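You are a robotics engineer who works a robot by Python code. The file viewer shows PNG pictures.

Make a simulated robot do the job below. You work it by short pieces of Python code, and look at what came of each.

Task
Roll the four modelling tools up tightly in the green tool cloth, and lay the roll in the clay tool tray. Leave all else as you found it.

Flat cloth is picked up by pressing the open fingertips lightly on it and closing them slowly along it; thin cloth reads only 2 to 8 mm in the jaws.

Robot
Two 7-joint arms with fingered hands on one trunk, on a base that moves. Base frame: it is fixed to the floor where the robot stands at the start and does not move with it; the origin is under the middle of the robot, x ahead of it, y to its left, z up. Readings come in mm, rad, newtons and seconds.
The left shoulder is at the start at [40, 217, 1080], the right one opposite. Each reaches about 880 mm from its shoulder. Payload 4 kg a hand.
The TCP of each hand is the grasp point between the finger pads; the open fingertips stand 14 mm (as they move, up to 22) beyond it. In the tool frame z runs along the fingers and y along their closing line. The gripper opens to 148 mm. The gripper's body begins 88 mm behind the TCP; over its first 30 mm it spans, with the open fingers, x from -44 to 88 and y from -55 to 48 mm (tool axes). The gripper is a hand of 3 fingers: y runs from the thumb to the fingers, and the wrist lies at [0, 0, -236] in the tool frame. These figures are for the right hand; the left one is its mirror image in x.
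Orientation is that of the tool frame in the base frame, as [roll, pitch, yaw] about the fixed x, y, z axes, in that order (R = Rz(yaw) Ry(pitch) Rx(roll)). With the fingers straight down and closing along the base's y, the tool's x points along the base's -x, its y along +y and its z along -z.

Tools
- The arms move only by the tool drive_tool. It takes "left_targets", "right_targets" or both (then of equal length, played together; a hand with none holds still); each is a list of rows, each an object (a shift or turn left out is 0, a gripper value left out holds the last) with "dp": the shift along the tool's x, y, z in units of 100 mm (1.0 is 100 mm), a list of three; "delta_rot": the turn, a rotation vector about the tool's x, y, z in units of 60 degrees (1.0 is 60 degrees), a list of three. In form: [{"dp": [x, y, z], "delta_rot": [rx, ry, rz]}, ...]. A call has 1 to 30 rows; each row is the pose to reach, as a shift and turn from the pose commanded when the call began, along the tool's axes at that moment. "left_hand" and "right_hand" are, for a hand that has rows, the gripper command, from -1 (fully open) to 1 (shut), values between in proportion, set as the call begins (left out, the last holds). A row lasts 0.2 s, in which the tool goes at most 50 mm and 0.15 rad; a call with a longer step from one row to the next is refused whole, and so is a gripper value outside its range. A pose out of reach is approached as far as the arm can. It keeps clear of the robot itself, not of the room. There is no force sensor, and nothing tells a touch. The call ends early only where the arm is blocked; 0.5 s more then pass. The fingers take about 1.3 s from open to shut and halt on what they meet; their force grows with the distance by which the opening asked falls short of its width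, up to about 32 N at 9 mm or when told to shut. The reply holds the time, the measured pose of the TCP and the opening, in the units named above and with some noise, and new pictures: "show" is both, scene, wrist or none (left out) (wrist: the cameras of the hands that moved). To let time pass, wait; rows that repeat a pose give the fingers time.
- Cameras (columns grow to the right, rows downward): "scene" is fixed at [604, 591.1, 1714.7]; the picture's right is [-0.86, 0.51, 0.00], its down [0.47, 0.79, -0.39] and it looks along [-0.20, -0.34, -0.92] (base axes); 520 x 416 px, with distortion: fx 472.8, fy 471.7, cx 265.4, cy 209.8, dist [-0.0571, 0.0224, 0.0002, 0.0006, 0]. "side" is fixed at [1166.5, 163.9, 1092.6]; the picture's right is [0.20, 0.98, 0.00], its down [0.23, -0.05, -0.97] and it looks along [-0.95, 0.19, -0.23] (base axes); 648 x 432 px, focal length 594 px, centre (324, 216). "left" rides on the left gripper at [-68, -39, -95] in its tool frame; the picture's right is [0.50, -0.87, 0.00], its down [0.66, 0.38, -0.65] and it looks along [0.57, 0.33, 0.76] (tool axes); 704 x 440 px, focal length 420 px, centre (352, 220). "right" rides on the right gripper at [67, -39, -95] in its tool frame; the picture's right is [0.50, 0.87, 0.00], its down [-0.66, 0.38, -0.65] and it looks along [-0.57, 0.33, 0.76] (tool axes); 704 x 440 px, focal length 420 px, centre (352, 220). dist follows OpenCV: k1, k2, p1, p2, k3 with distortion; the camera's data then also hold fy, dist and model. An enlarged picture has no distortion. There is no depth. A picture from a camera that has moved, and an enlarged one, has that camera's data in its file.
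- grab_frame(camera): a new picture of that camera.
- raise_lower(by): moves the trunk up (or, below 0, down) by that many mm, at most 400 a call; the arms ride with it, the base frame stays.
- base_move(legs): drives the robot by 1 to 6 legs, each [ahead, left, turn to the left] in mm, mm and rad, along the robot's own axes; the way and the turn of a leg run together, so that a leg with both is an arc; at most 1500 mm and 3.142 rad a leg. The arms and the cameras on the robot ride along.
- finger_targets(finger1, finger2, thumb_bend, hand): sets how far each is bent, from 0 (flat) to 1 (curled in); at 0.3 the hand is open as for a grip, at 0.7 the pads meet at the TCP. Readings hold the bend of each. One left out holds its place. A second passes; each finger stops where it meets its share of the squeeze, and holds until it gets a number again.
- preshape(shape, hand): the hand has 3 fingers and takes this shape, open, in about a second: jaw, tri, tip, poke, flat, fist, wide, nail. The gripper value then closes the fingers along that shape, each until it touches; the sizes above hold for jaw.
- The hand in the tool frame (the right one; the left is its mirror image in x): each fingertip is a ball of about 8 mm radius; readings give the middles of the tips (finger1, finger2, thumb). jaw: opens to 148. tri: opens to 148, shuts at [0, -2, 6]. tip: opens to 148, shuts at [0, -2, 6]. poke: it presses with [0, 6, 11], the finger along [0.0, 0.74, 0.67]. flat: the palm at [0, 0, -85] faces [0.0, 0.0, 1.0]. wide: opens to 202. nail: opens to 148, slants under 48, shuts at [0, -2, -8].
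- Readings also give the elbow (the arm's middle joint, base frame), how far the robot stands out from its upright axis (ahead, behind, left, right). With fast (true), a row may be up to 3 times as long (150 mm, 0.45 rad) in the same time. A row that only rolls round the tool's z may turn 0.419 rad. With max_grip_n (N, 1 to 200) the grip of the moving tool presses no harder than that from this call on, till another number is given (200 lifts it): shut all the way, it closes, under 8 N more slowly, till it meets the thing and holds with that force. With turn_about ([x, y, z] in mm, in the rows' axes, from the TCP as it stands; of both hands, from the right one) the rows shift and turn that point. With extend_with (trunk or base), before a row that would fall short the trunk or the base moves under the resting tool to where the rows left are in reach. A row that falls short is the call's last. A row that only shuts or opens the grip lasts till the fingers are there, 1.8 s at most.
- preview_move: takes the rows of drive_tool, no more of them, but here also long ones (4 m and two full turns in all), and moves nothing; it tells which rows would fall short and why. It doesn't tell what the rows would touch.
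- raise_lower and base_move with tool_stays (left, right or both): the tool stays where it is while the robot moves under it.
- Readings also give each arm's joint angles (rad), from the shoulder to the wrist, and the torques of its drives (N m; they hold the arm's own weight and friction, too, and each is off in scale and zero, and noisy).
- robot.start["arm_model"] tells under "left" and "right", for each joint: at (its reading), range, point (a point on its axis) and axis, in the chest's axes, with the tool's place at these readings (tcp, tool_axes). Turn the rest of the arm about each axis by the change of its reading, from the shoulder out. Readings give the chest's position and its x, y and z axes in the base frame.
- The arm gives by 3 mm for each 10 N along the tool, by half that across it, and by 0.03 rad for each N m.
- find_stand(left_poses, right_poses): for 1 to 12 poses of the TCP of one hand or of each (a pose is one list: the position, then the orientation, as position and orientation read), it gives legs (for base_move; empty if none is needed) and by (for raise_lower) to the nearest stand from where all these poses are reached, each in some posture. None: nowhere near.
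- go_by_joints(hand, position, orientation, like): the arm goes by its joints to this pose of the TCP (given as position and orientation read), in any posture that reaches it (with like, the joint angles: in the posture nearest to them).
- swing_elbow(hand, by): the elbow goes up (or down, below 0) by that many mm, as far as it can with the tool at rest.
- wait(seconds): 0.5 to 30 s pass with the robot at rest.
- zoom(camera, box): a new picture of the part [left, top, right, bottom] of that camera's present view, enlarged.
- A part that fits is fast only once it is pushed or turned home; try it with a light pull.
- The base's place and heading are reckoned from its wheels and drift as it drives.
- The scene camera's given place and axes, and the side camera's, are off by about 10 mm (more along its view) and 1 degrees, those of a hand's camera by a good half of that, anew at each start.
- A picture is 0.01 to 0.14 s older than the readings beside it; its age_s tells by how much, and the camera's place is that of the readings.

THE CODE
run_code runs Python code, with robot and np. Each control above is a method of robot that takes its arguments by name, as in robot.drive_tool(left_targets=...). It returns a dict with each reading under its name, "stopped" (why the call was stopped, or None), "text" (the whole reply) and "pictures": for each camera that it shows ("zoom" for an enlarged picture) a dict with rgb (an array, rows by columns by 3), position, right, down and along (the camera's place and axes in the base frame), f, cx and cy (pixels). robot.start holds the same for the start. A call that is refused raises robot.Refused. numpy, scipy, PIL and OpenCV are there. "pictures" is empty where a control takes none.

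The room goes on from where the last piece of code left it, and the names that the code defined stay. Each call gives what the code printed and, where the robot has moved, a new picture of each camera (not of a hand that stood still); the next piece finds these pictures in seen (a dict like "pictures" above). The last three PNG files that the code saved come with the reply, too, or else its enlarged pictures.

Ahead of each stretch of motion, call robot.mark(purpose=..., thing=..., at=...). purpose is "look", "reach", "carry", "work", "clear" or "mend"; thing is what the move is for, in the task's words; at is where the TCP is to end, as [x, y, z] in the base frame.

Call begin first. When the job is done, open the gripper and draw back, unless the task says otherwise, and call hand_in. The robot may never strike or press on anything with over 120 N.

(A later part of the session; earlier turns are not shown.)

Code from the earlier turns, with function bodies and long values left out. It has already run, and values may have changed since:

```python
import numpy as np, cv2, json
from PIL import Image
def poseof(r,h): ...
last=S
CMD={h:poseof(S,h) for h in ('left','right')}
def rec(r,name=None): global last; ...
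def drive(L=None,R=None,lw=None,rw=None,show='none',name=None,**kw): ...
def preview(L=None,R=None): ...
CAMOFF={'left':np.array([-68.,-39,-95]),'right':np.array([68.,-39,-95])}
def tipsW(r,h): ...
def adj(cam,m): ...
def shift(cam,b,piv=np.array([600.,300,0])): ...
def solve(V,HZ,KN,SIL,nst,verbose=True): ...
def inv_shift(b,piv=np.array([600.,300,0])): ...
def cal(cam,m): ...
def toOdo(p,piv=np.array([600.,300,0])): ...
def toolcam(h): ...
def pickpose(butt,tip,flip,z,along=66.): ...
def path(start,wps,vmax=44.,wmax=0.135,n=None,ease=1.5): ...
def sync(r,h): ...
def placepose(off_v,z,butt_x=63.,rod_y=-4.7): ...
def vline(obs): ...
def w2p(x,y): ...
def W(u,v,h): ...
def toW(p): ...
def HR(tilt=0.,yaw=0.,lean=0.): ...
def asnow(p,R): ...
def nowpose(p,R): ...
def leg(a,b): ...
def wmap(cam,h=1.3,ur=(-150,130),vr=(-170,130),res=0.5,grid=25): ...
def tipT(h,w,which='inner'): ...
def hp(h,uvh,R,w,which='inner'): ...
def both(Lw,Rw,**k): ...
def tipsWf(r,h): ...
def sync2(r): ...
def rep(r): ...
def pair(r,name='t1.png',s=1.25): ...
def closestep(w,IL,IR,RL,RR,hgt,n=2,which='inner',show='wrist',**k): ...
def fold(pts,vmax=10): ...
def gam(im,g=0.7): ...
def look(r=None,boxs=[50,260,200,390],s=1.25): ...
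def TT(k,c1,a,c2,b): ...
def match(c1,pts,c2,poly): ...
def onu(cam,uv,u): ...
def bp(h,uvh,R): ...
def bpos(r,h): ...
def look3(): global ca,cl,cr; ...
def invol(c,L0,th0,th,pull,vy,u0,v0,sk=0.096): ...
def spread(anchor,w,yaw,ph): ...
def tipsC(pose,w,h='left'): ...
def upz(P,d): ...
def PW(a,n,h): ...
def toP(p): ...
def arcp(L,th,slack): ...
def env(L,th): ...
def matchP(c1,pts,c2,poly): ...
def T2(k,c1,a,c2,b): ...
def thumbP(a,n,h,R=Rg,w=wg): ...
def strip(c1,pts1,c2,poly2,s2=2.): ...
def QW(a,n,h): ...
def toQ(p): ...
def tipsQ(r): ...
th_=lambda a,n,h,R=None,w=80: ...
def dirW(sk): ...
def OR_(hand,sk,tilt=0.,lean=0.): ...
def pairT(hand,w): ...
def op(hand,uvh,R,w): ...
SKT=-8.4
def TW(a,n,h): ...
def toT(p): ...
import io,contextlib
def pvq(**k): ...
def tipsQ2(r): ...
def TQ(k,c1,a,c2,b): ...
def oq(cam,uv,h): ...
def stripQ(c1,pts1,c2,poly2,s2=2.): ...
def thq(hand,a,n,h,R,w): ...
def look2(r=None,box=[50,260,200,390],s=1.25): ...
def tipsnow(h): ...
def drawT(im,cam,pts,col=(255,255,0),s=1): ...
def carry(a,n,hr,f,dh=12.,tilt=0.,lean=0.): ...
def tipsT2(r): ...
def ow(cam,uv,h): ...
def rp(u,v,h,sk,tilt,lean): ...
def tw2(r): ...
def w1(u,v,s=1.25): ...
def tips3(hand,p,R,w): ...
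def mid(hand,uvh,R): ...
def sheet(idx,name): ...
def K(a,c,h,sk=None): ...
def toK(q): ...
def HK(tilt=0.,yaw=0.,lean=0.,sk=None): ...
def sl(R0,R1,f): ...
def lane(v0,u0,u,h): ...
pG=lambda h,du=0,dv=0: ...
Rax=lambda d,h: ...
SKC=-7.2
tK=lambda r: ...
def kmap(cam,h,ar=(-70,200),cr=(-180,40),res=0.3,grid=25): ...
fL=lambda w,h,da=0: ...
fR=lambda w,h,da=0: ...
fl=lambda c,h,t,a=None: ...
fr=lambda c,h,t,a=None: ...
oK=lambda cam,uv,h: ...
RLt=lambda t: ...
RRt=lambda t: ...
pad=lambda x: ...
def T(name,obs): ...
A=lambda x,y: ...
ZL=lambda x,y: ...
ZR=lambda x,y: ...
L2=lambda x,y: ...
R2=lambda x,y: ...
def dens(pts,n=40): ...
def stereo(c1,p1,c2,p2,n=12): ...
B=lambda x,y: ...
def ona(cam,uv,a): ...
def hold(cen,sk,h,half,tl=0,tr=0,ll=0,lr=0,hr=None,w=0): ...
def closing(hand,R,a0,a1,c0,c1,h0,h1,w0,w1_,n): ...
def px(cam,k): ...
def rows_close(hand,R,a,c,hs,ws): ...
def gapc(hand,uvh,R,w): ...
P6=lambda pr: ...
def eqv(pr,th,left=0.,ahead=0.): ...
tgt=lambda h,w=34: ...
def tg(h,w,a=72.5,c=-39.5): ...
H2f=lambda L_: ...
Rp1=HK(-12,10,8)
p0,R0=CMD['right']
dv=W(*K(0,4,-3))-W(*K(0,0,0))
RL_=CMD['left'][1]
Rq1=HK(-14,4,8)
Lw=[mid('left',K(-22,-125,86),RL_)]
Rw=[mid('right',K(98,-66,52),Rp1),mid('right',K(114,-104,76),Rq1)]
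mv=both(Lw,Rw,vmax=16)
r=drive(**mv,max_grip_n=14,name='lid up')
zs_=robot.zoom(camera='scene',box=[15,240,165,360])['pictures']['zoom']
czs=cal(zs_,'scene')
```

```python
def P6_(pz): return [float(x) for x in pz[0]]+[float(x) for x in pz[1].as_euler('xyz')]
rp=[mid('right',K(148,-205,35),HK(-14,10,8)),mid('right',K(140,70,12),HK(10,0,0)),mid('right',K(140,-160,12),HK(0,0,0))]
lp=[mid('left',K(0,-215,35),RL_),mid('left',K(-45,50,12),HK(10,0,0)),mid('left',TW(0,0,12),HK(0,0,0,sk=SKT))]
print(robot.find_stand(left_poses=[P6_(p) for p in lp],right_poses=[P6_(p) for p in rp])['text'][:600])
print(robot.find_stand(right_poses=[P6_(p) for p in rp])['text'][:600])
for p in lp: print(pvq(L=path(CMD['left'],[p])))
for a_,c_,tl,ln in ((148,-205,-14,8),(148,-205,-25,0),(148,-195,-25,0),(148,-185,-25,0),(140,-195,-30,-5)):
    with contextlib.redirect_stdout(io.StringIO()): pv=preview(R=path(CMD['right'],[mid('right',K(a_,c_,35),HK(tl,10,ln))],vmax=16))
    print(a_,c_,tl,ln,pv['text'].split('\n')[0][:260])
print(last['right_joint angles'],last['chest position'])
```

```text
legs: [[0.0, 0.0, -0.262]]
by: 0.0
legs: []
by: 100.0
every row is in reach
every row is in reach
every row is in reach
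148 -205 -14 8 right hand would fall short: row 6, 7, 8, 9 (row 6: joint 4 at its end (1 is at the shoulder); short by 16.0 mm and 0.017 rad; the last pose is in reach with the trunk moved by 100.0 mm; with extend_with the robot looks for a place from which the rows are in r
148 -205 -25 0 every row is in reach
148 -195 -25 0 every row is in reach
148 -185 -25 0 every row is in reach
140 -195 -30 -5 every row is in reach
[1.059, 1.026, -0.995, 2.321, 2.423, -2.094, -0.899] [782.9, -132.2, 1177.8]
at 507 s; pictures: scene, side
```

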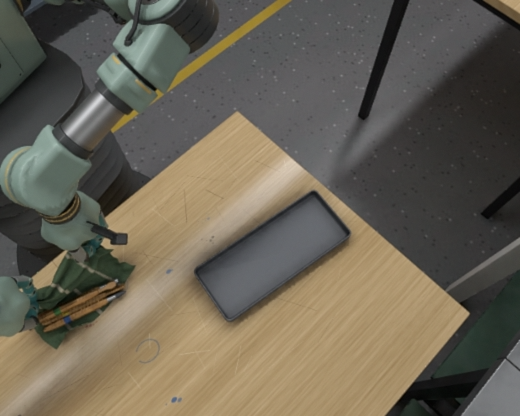

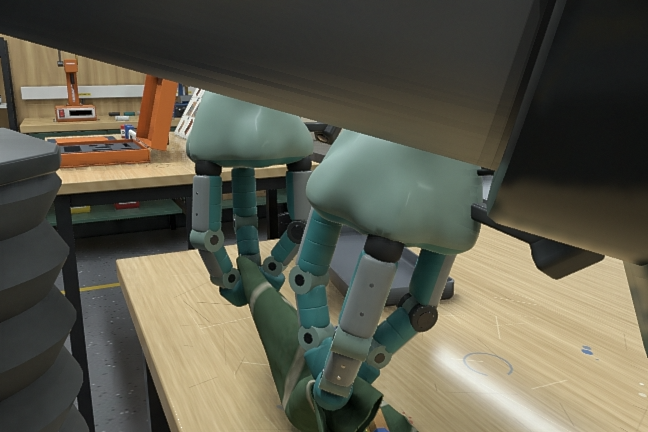

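```python
RL1=OR_('left',SKC+4,-8,-4); RL2=OR_('left',SKC+7,-14,-4)
Lw=[mid('left',K(-4,-175,72),RL1),mid('left',K(10,-222,36),RL2)]
Rw=[mid('right',K(131,-152,66),HK(-21,8,4)),mid('right',K(144,-203,34),HK(-25,10,1))]
mv=both(Lw,Rw,vmax=16); print(len(mv['L']),pvq(**mv))
robot.mark(purpose='mend',thing='outer layer of the green tool cloth, laid out to the front',at=[float(x) for x in Rw[-1][0]])
r=drive(**mv,max_grip_n=14,name='lid to front')
print(tK(r),r['right_bend']); cams=look2(box=[15,220,165,340])
Image.fromarray(kmap(cams['scene'],2,ar=(-90,190),cr=(-240,0),res=0.3)).save('t3.png')
```

```text
9 every row is in reach
{'left': [[7.9, -225.6, 32.6], [20.5, -234.4, 36.0], [15.1, -218.7, 32.4]], 'right': [[155.0, -206.5, 33.8], [141.8, -203.9, 36.5], [144.6, -196.0, 29.5]]} [0.67, 0.71, 0.7]
at 510 s; pictures: scene, right, left, side, t1.png, t2.png, t3.png
```

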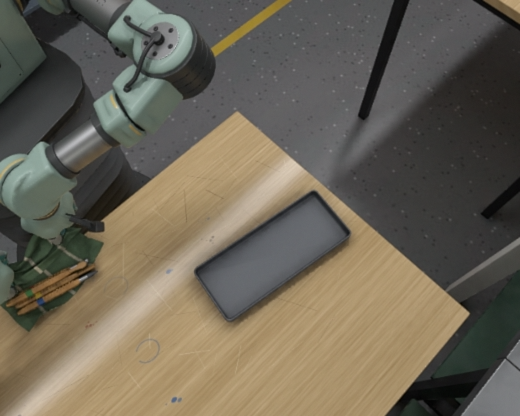

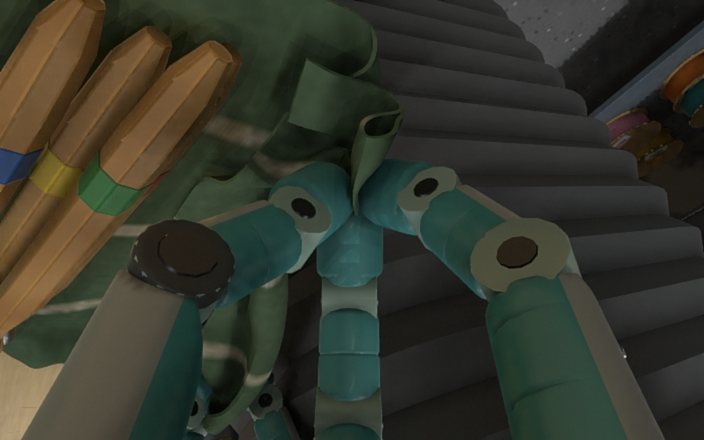

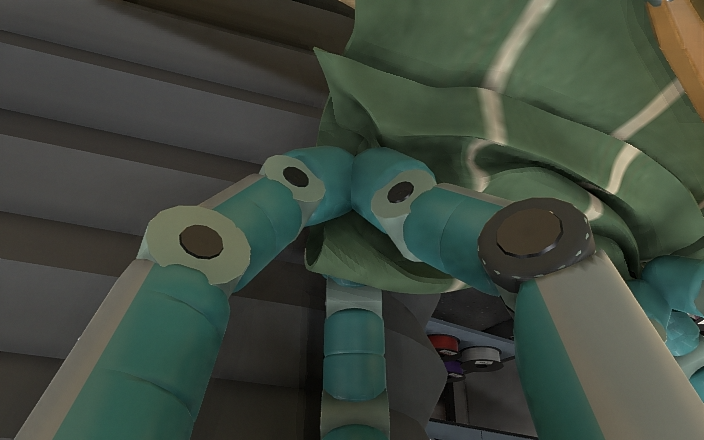

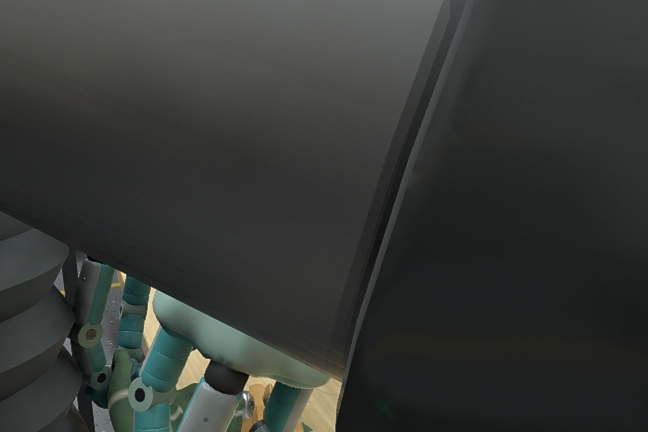

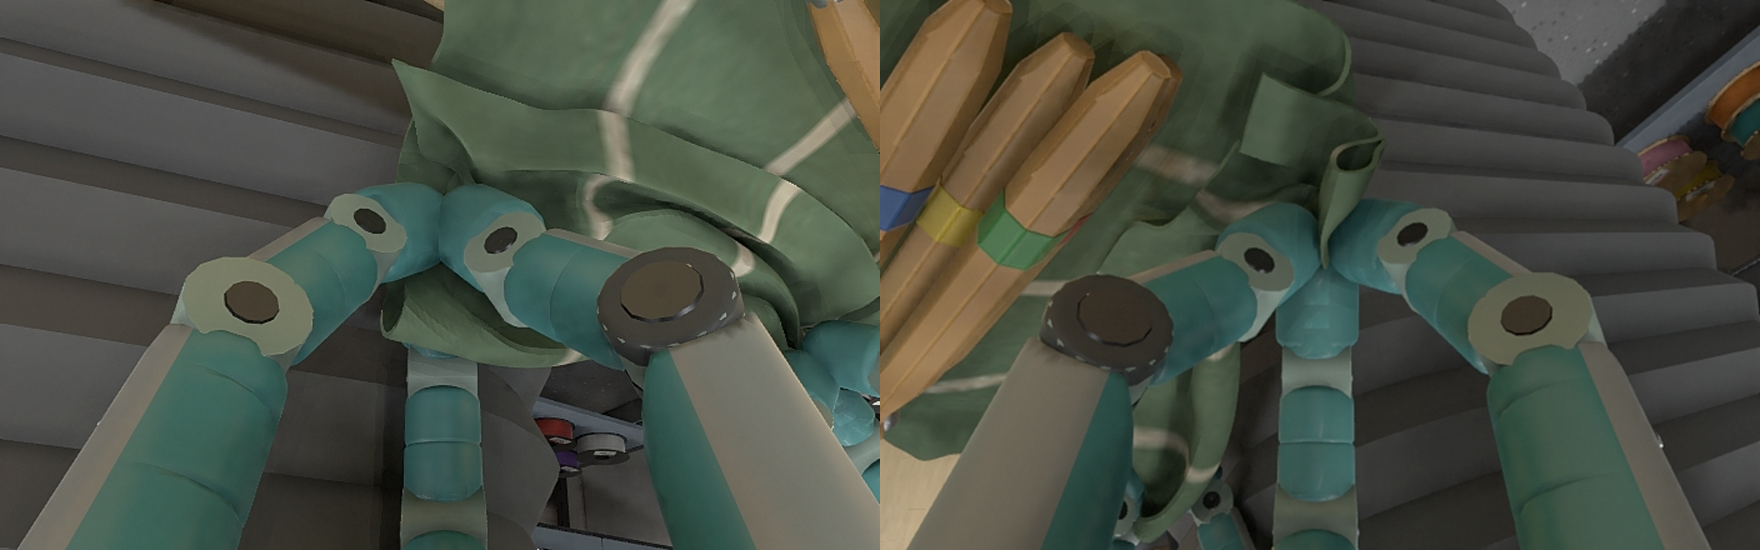

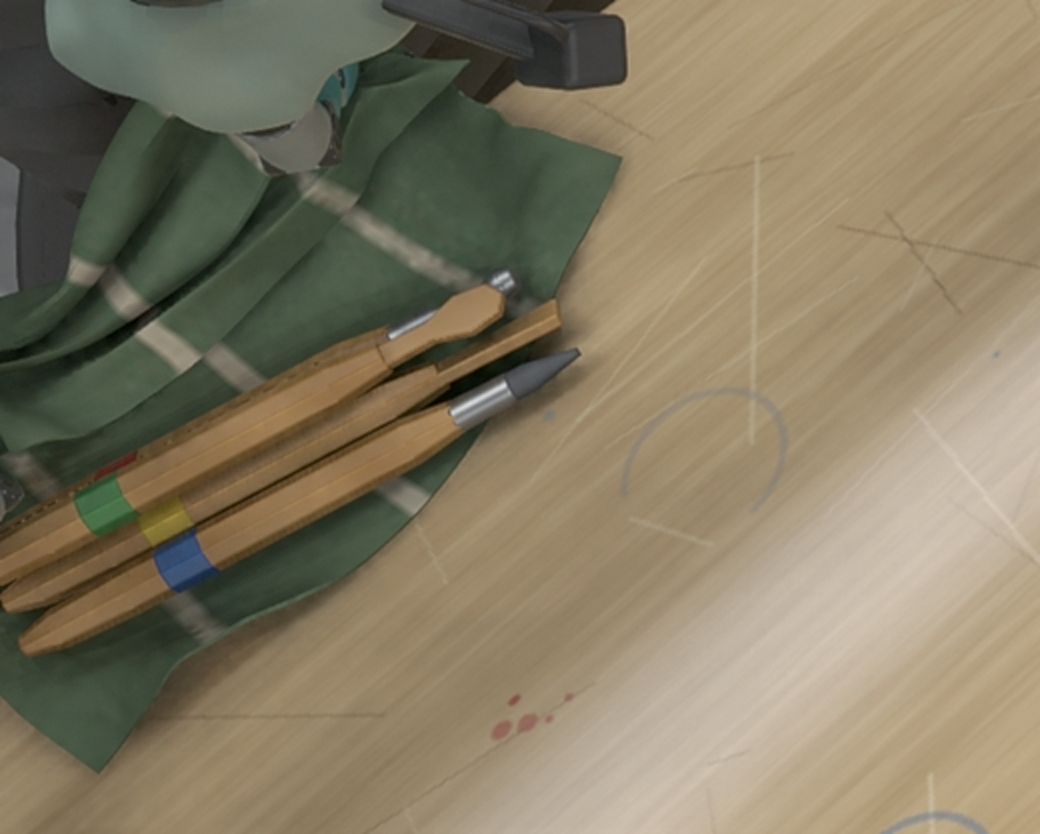

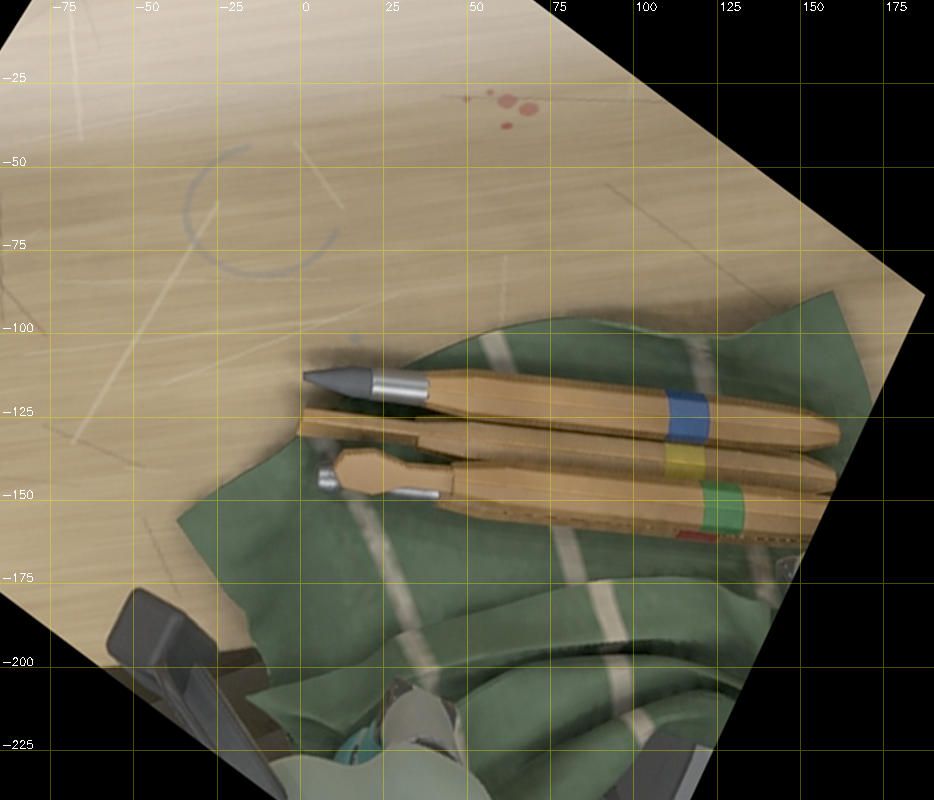

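```python
Rpin=HK(8,5,0); w=30
p0,R0=CMD['right']
a1=(p0+np.array([0,0,7.]),R0,3.5)
a2=mid('right',K(143,-178,62),HK(-16,8,0)); a3=hp('right',K(139,-118,52),HK(2,5,0),w,'pair'); a4=hp('right',K(138,-104,24),Rpin,w,'pair'); a5=hp('right',K(138,-104,8.7),Rpin,w,'pair')
Rw=path(CMD['right'],[a1,(a2[0],a2[1],26),(a3[0],a3[1],36),(a4[0],a4[1],26),(a5[0],a5[1],10)],ease=1.0)
print(len(Rw),pvq(R=Rw))
for p,R in Rw: print([toK(t).round(0).tolist() for t in tips3('right',p,R,w)])
```

```text
10 right hand would fall short: row 4, 5, 6, 7, 8, 9, 10 (row 4: joint 4 at its end (1 is at the shoulder); short by 19.0 mm and 0.087 rad; the last pose is in reach with th
[[166.0, -210.0, 39.0], [127.0, -216.0, 42.0], [140.0, -183.0, 26.0]]
[[166.0, -210.0, 42.0], [127.0, -216.0, 46.0], [140.0, -183.0, 29.0]]
[[166.0, -207.0, 52.0], [126.0, -214.0, 55.0], [140.0, -179.0, 41.0]]
[[164.0, -188.0, 64.0], [125.0, -193.0, 66.0], [140.0, -158.0, 56.0]]
[[162.0, -161.0, 62.0], [123.0, -165.0, 63.0], [139.0, -129.0, 57.0]]
[[160.0, -130.0, 57.0], [120.0, -134.0, 57.0], [137.0, -98.0, 56.0]]
[[158.0, -109.0, 44.0], [119.0, -113.0, 44.0], [135.0, -77.0, 47.0]]
[[158.0, -102.0, 23.0], [118.0, -106.0, 22.0], [135.0, -70.0, 28.0]]
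[[158.0, -102.0, 14.0], [118.0, -106.0, 13.0], [135.0, -70.0, 18.0]]
[[158.0, -102.0, 9.0], [118.0, -106.0, 8.0], [135.0, -70.0, 14.0]]
at 513 s; pictures: scene, side
```

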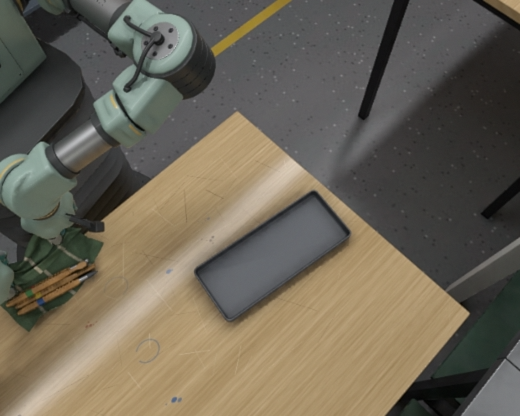

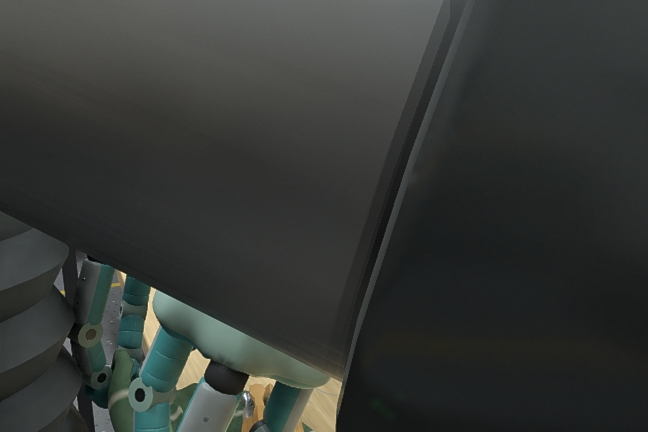

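```python
robot.mark(purpose='mend',thing='green tool cloth: room for the right elbow',at=[float(x) for x in CMD['right'][0]])
before=tK(last)
r=rec(robot.raise_lower(by=100,tool_stays='both'),'trunk up')
print(r['stopped'],r['chest position'],r['right_joint angles']); print(before); print(tK(r))
for h in ('left','right'):
    p,R=poseof(r,h); print(h,(p-CMD[h][0]).round(1),np.degrees((CMD[h][1].inv()*R).as_rotvec()).round(1))
```

```text
None [785.5, -131.9, 1277.2] [0.579, 0.981, -1.056, 2.332, 2.054, -1.998, -1.079]
{'left': [[7.9, -225.6, 32.6], [20.5, -234.4, 36.0], [15.1, -218.7, 32.4]], 'right': [[155.0, -206.5, 33.8], [141.8, -203.9, 36.5], [144.6, -196.0, 29.5]]}
{'left': [[9.3, -224.7, 32.4], [22.0, -233.4, 35.7], [16.5, -217.7, 32.3]], 'right': [[155.4, -206.0, 32.3], [142.3, -203.4, 34.9], [145.1, -195.6, 27.9]]}
left [ 4.1  0.  -1.9] [0.2 0.2 0. ]
right [ 2.   2.8 -2.3] [ 0.2 -0.2  0.2]
at 516 s; pictures: scene, side
```

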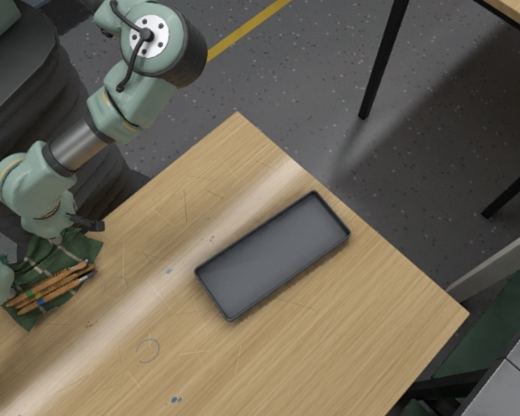

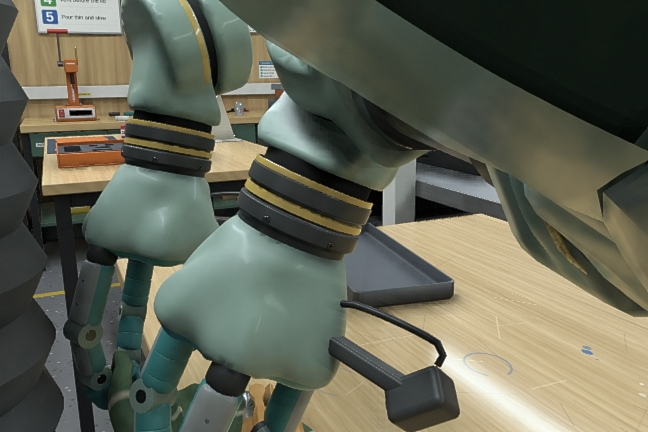

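```python
def nowavg(h,n=4):
    ps=[];Rs=[]
    for i in range(n):
        c=robot.grab_frame(camera=h)['pictures'][h]
        Rc=np.array([c['right'],c['down'],c['along']]).T
        ps.append(c['position']); Rs.append(Rc)
    return np.array(ps),Rs
for h in ('left','right'):
    ps,Rs=nowavg(h); p,R=poseof(r,h)
    print(h,ps.std(0).round(2),(ps.mean(0)-R.apply(CAMOFF[h])-CMD[h][0]).round(1),(p-CMD[h][0]).round(1))
for h in ('left','right'): CMD[h]=poseof(r,h)
p0,R0=CMD['right']; w=30
a1=(p0+np.array([0,0,7.]),R0,3.5)
Rw=path(CMD['right'],[a1,(a2[0],a2[1],26),(a3[0],a3[1],36),(a4[0],a4[1],26),(a5[0],a5[1],10)],ease=1.0)
print(len(Rw),pvq(R=Rw))
```

```text
left [0. 0. 0.] [ 2.9 -1.2 -1.1] [ 4.1  0.  -1.9]
right [0. 0. 0.] [-0.1  1.4 -1.1] [ 2.   2.8 -2.3]
10 every row is in reach
at 518 s; pictures: scene, side
```

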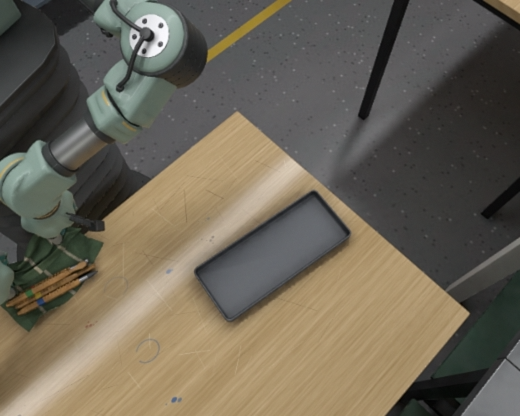

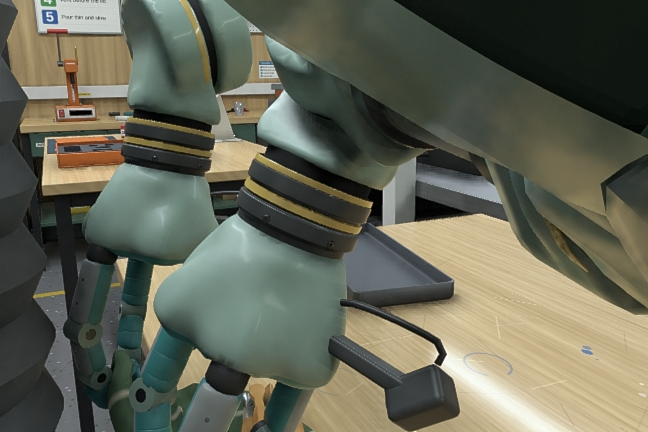

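```python
CMD['left']=(CMD['left'][0]+np.array([-.6,-.6,.4]),CMD['left'][1]); CMD['right']=(CMD['right'][0]+np.array([-1.,-.7,.6]),CMD['right'][1])
p0,R0=CMD['right']; w=30
a1=(p0+np.array([0,0,7.]),R0,3.5)
a4=hp('right',K(139,-103,24),Rpin,w,'pair'); a5=hp('right',K(139,-103,8.7),Rpin,w,'pair')
Rw=path(CMD['right'],[a1,(a2[0],a2[1],26),(a3[0],a3[1],36),(a4[0],a4[1],26),(a5[0],a5[1],10)],ease=1.0)
robot.mark(purpose='mend',thing='far right corner of the green tool cloth',at=[float(x) for x in a5[0]])
r=drive(R=Rw,rw=w,max_grip_n=200,name='pin far right corner')
print(tK(r),r['right_bend']); cams=look2(box=[15,220,165,340])
Image.fromarray(kmap(cams['scene'],2,ar=(-90,190),cr=(-240,0),res=0.3)).save('t3.png')
```

```text
{'left': [[9.0, -225.3, 33.8], [21.7, -234.0, 37.1], [16.1, -218.3, 33.7]], 'right': [[159.5, -101.8, 10.7], [119.9, -105.5, 9.2], [137.1, -68.7, 14.5]]} [0.62, 0.62, 0.62]
at 520 s; pictures: scene, right, side, t1.png, t2.png, t3.png
```

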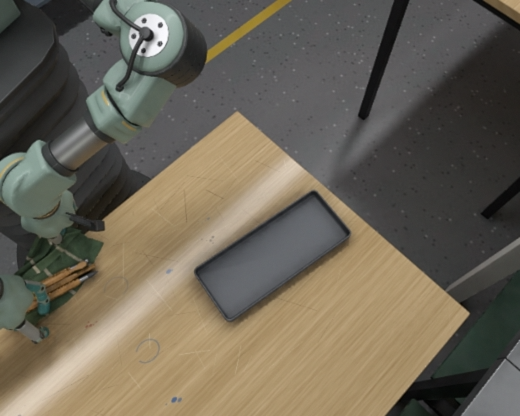

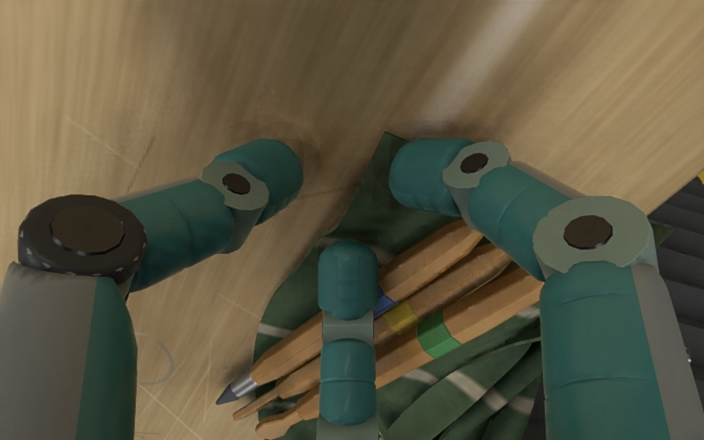

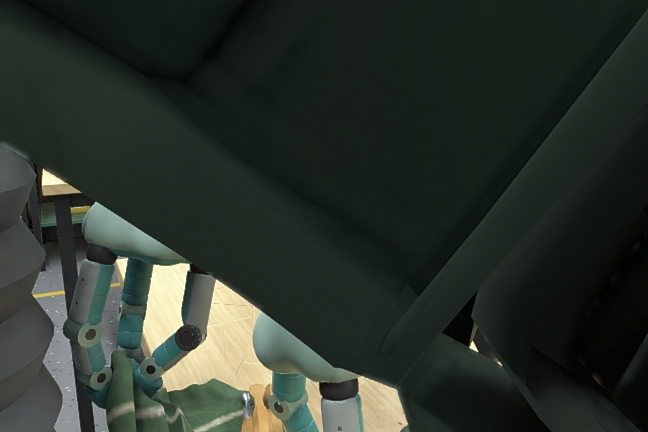

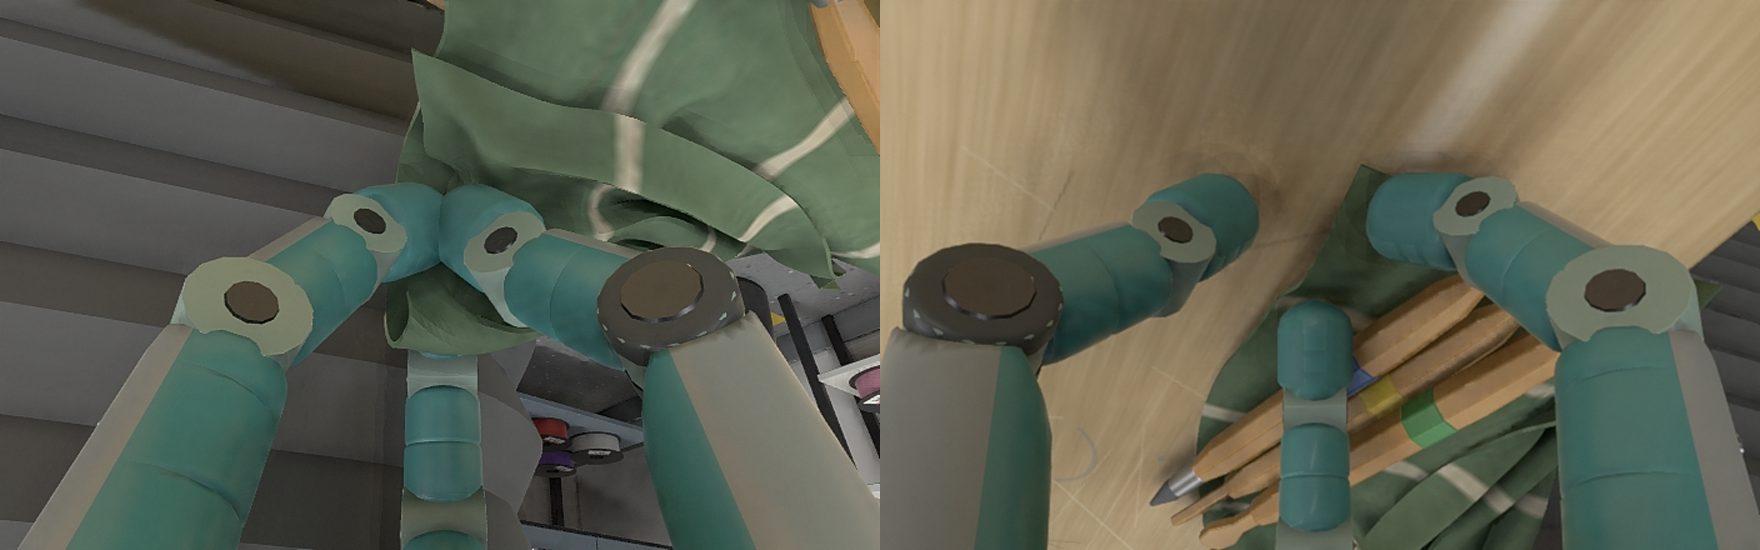

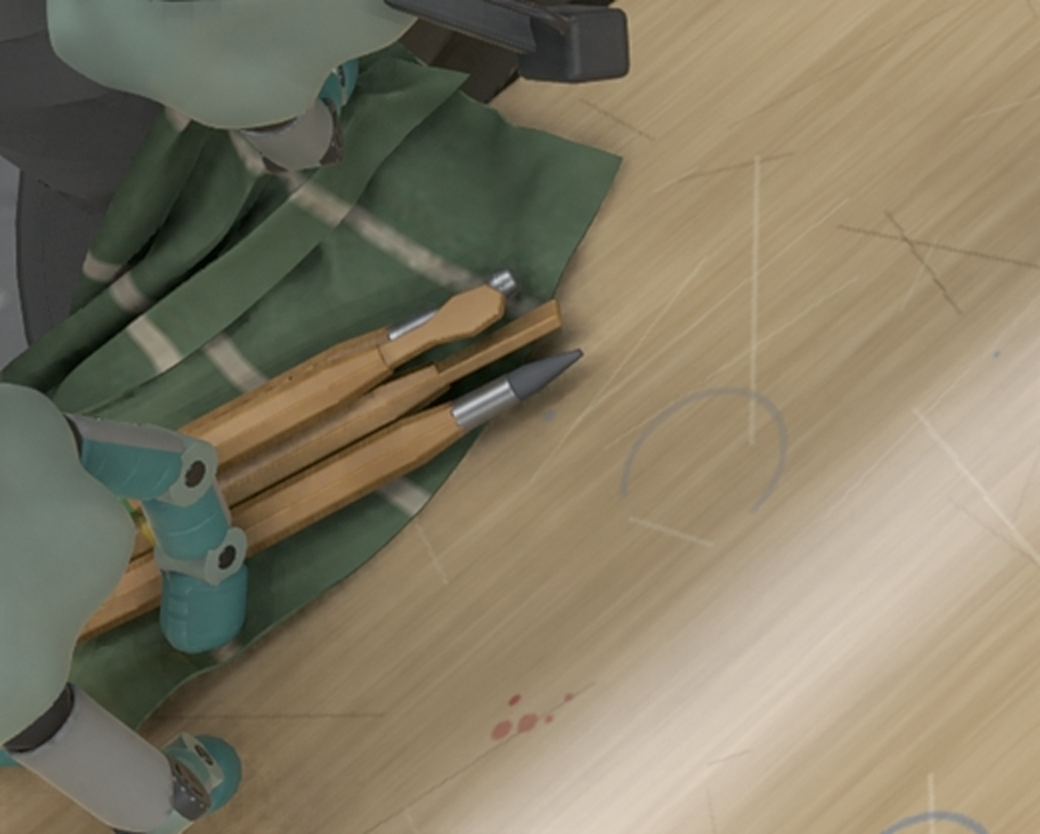

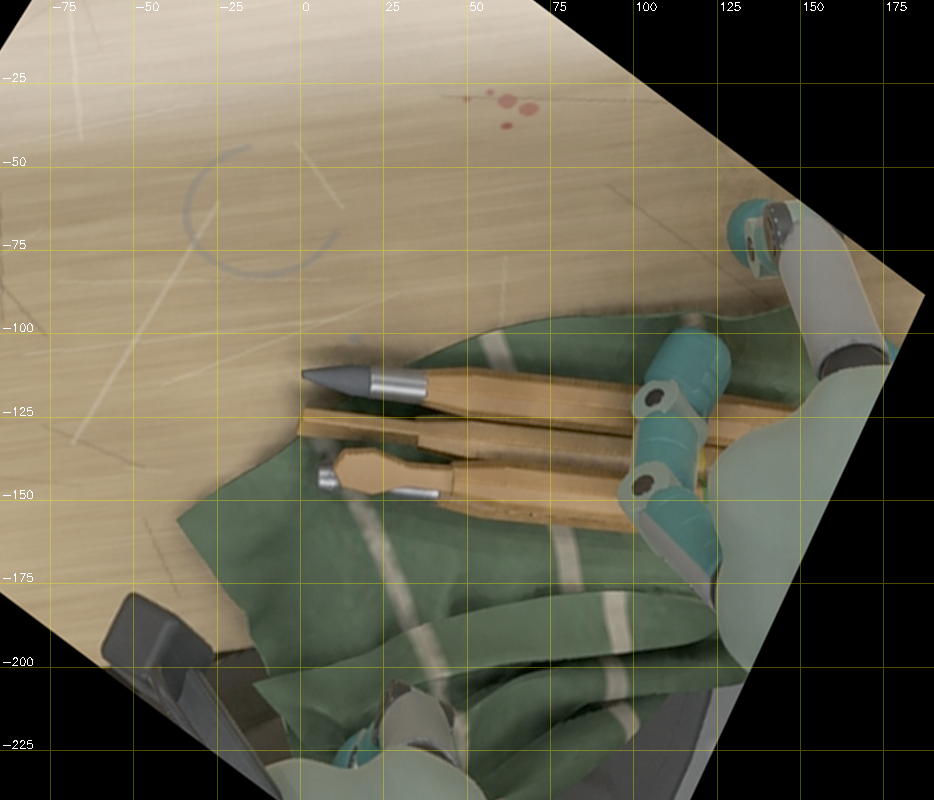

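```python
w=32; RLp=OR_('left',SKC+10,-8,-2)
p0,R0=CMD['left']
b1=(p0+np.array([0,0,8.]),R0,3.0)
b2=hp('left',K(2,-186,52),OR_('left',SKC+8,-11,-3),w,'thumb'); b3=hp('left',K(-13,-154,30),RLp,w,'thumb')
Lw=path(CMD['left'],[b1,(b2[0],b2[1],16),(b3[0],b3[1],22)],ease=1.0)
print(len(Lw),pvq(L=Lw))
robot.mark(purpose='mend',thing='far left corner of the green tool cloth',at=[float(x) for x in b3[0]])
r=drive(L=Lw,lw=w,max_grip_n=200,name='release left wad')
print(tK(r)); cams=look2(box=[15,220,165,340])
Image.fromarray(kmap(cams['scene'],2,ar=(-90,190),cr=(-240,0),res=0.3)).save('t3.png')
```

```text
8 every row is in reach
{'left': [[-46.2, -181.3, 31.2], [-5.9, -196.1, 35.7], [-12.9, -154.8, 29.7]], 'right': [[159.2, -101.2, 10.9], [121.1, -105.2, 8.9], [137.1, -69.0, 14.5]]}
at 523 s; pictures: scene, left, side, t1.png, t2.png, t3.png
```

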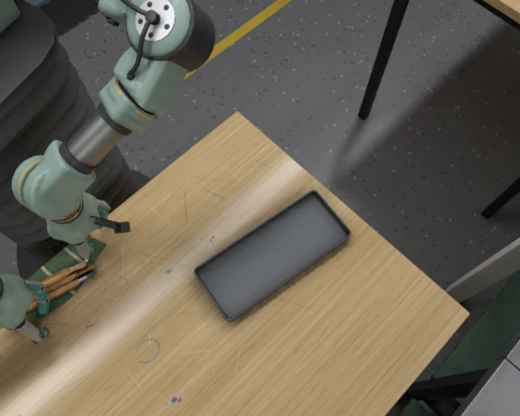

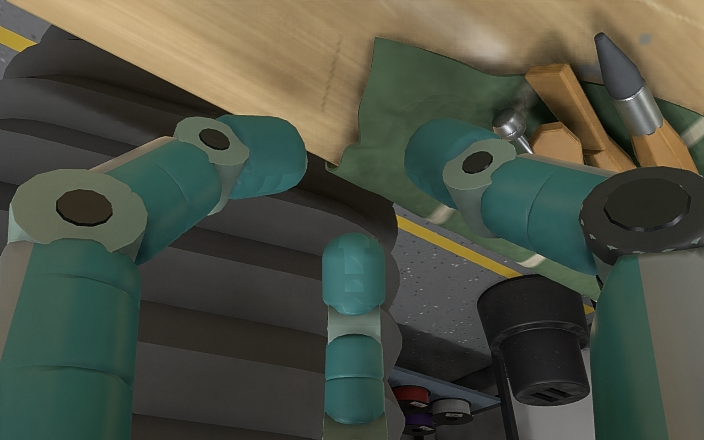

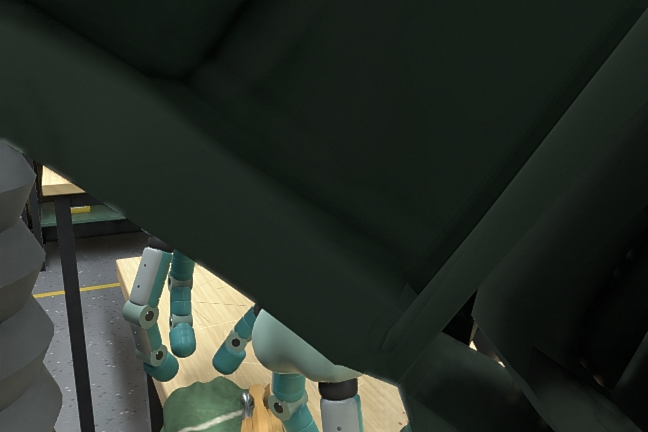

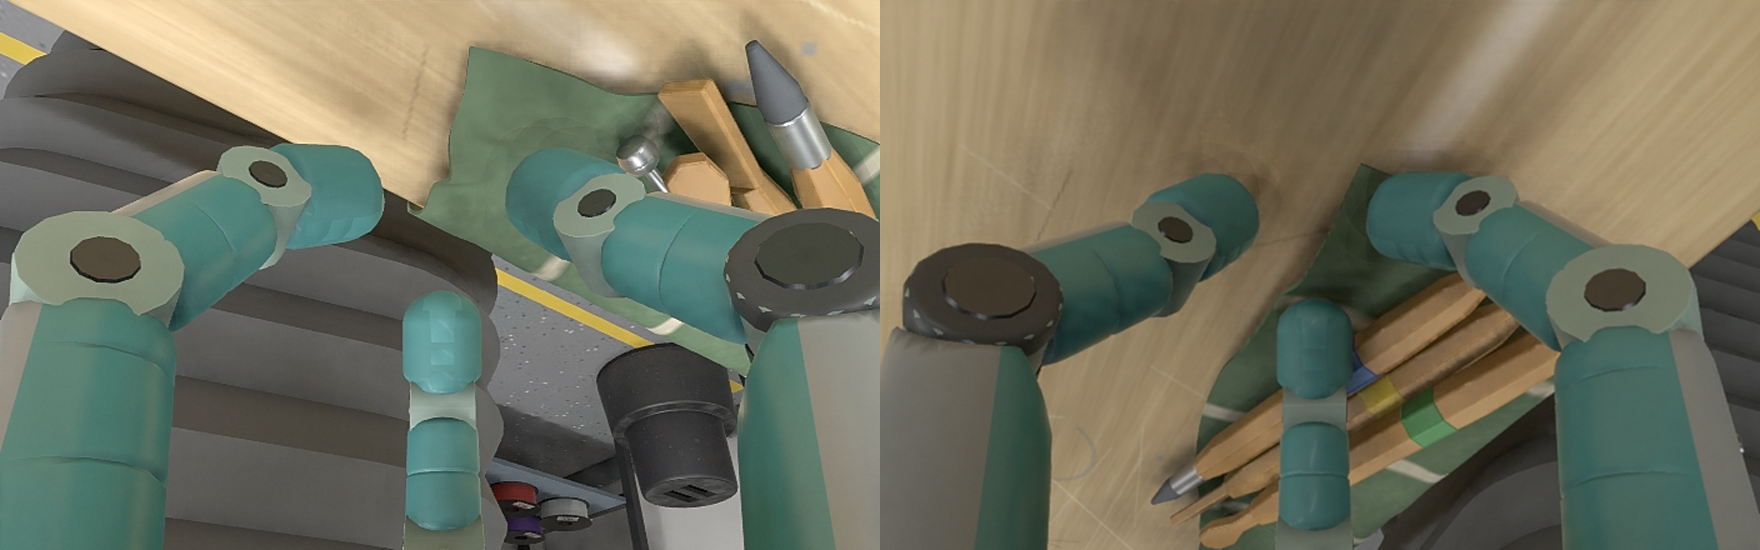

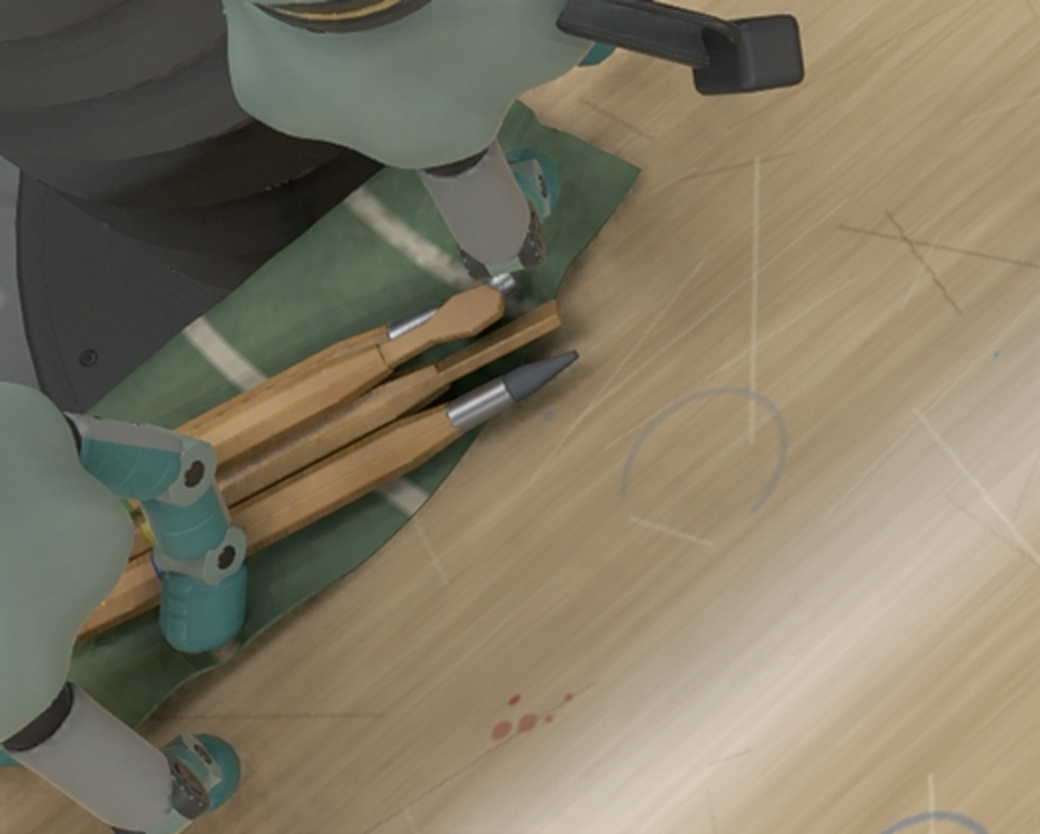

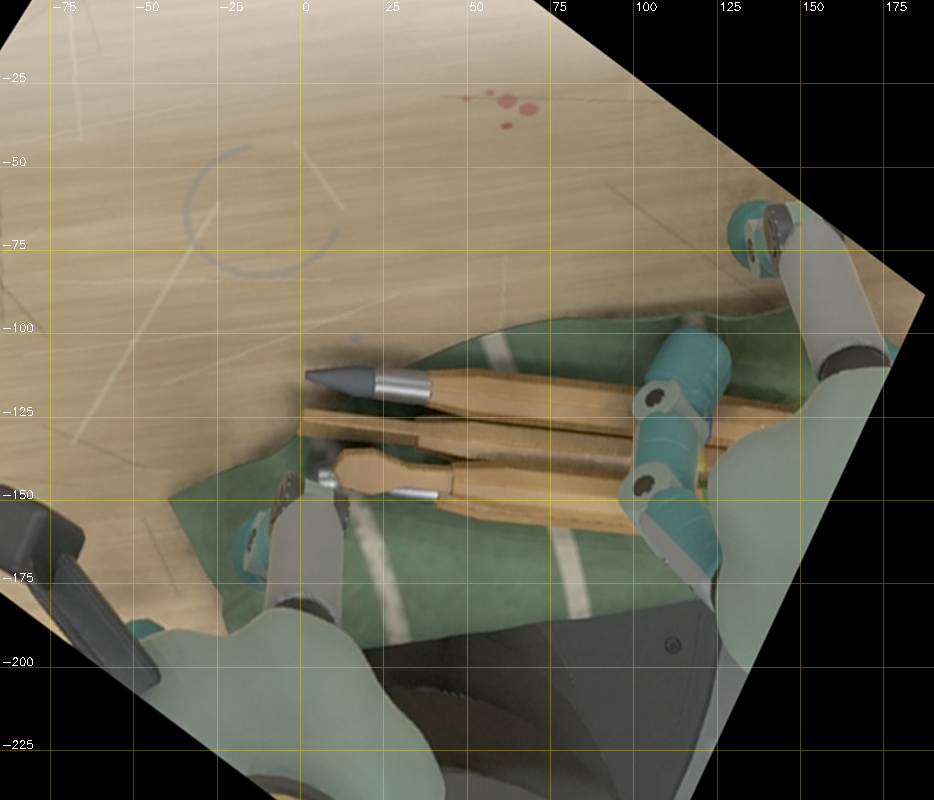

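```python
w=32
robot.mark(purpose='mend',thing='green tool cloth with the tools, drawn back onto the table',at=[float(x) for x in hp('left',K(-54,56,8),RLp,w,'thumb')[0]])
Lw=[hp('left',K(-16,-154,17),RLp,w,'thumb')+(12,),hp('left',K(-16,-154,8.0),RLp,w,'thumb')+(5,)]
Rw=[hp('right',K(139,-103,8.4),Rpin,30,'pair'),hp('right',K(139,-103,7.9),Rpin,30,'pair')]
L1=path(CMD['left'],Lw); R1=path(CMD['right'],Rw,n=len(L1))
dvec=np.array([-38,210.]); f=0.25
eL=hp('left',K(-16+dvec[0]*f,-154+dvec[1]*f,8.0),RLp,w,'thumb'); eR=hp('right',K(139+dvec[0]*f,-103+dvec[1]*f,7.9),Rpin,30,'pair')
L2=path(L1[-1],[eL],vmax=14); R2=path(R1[-1],[eR],n=len(L2))
mv=dict(L=L1+L2,R=R1+R2); print(len(mv['L']),pvq(**mv))
r=drive(**mv,name='draw back 1')
print(tK(r)); cams=look2(box=[30,240,180,360])
Image.fromarray(kmap(cams['scene'],2,ar=(-90,190),cr=(-220,20),res=0.3)).save('t3.png')
```

```text
11 every row is in reach
{'left': [[-59.1, -128.7, 10.3], [-18.8, -143.6, 14.8], [-25.7, -102.2, 8.9]], 'right': [[151.3, -53.6, 9.5], [111.7, -57.5, 9.0], [127.6, -20.4, 13.5]]}
at 527 s; pictures: scene, right, left, side, t1.png, t2.png, t3.png
```

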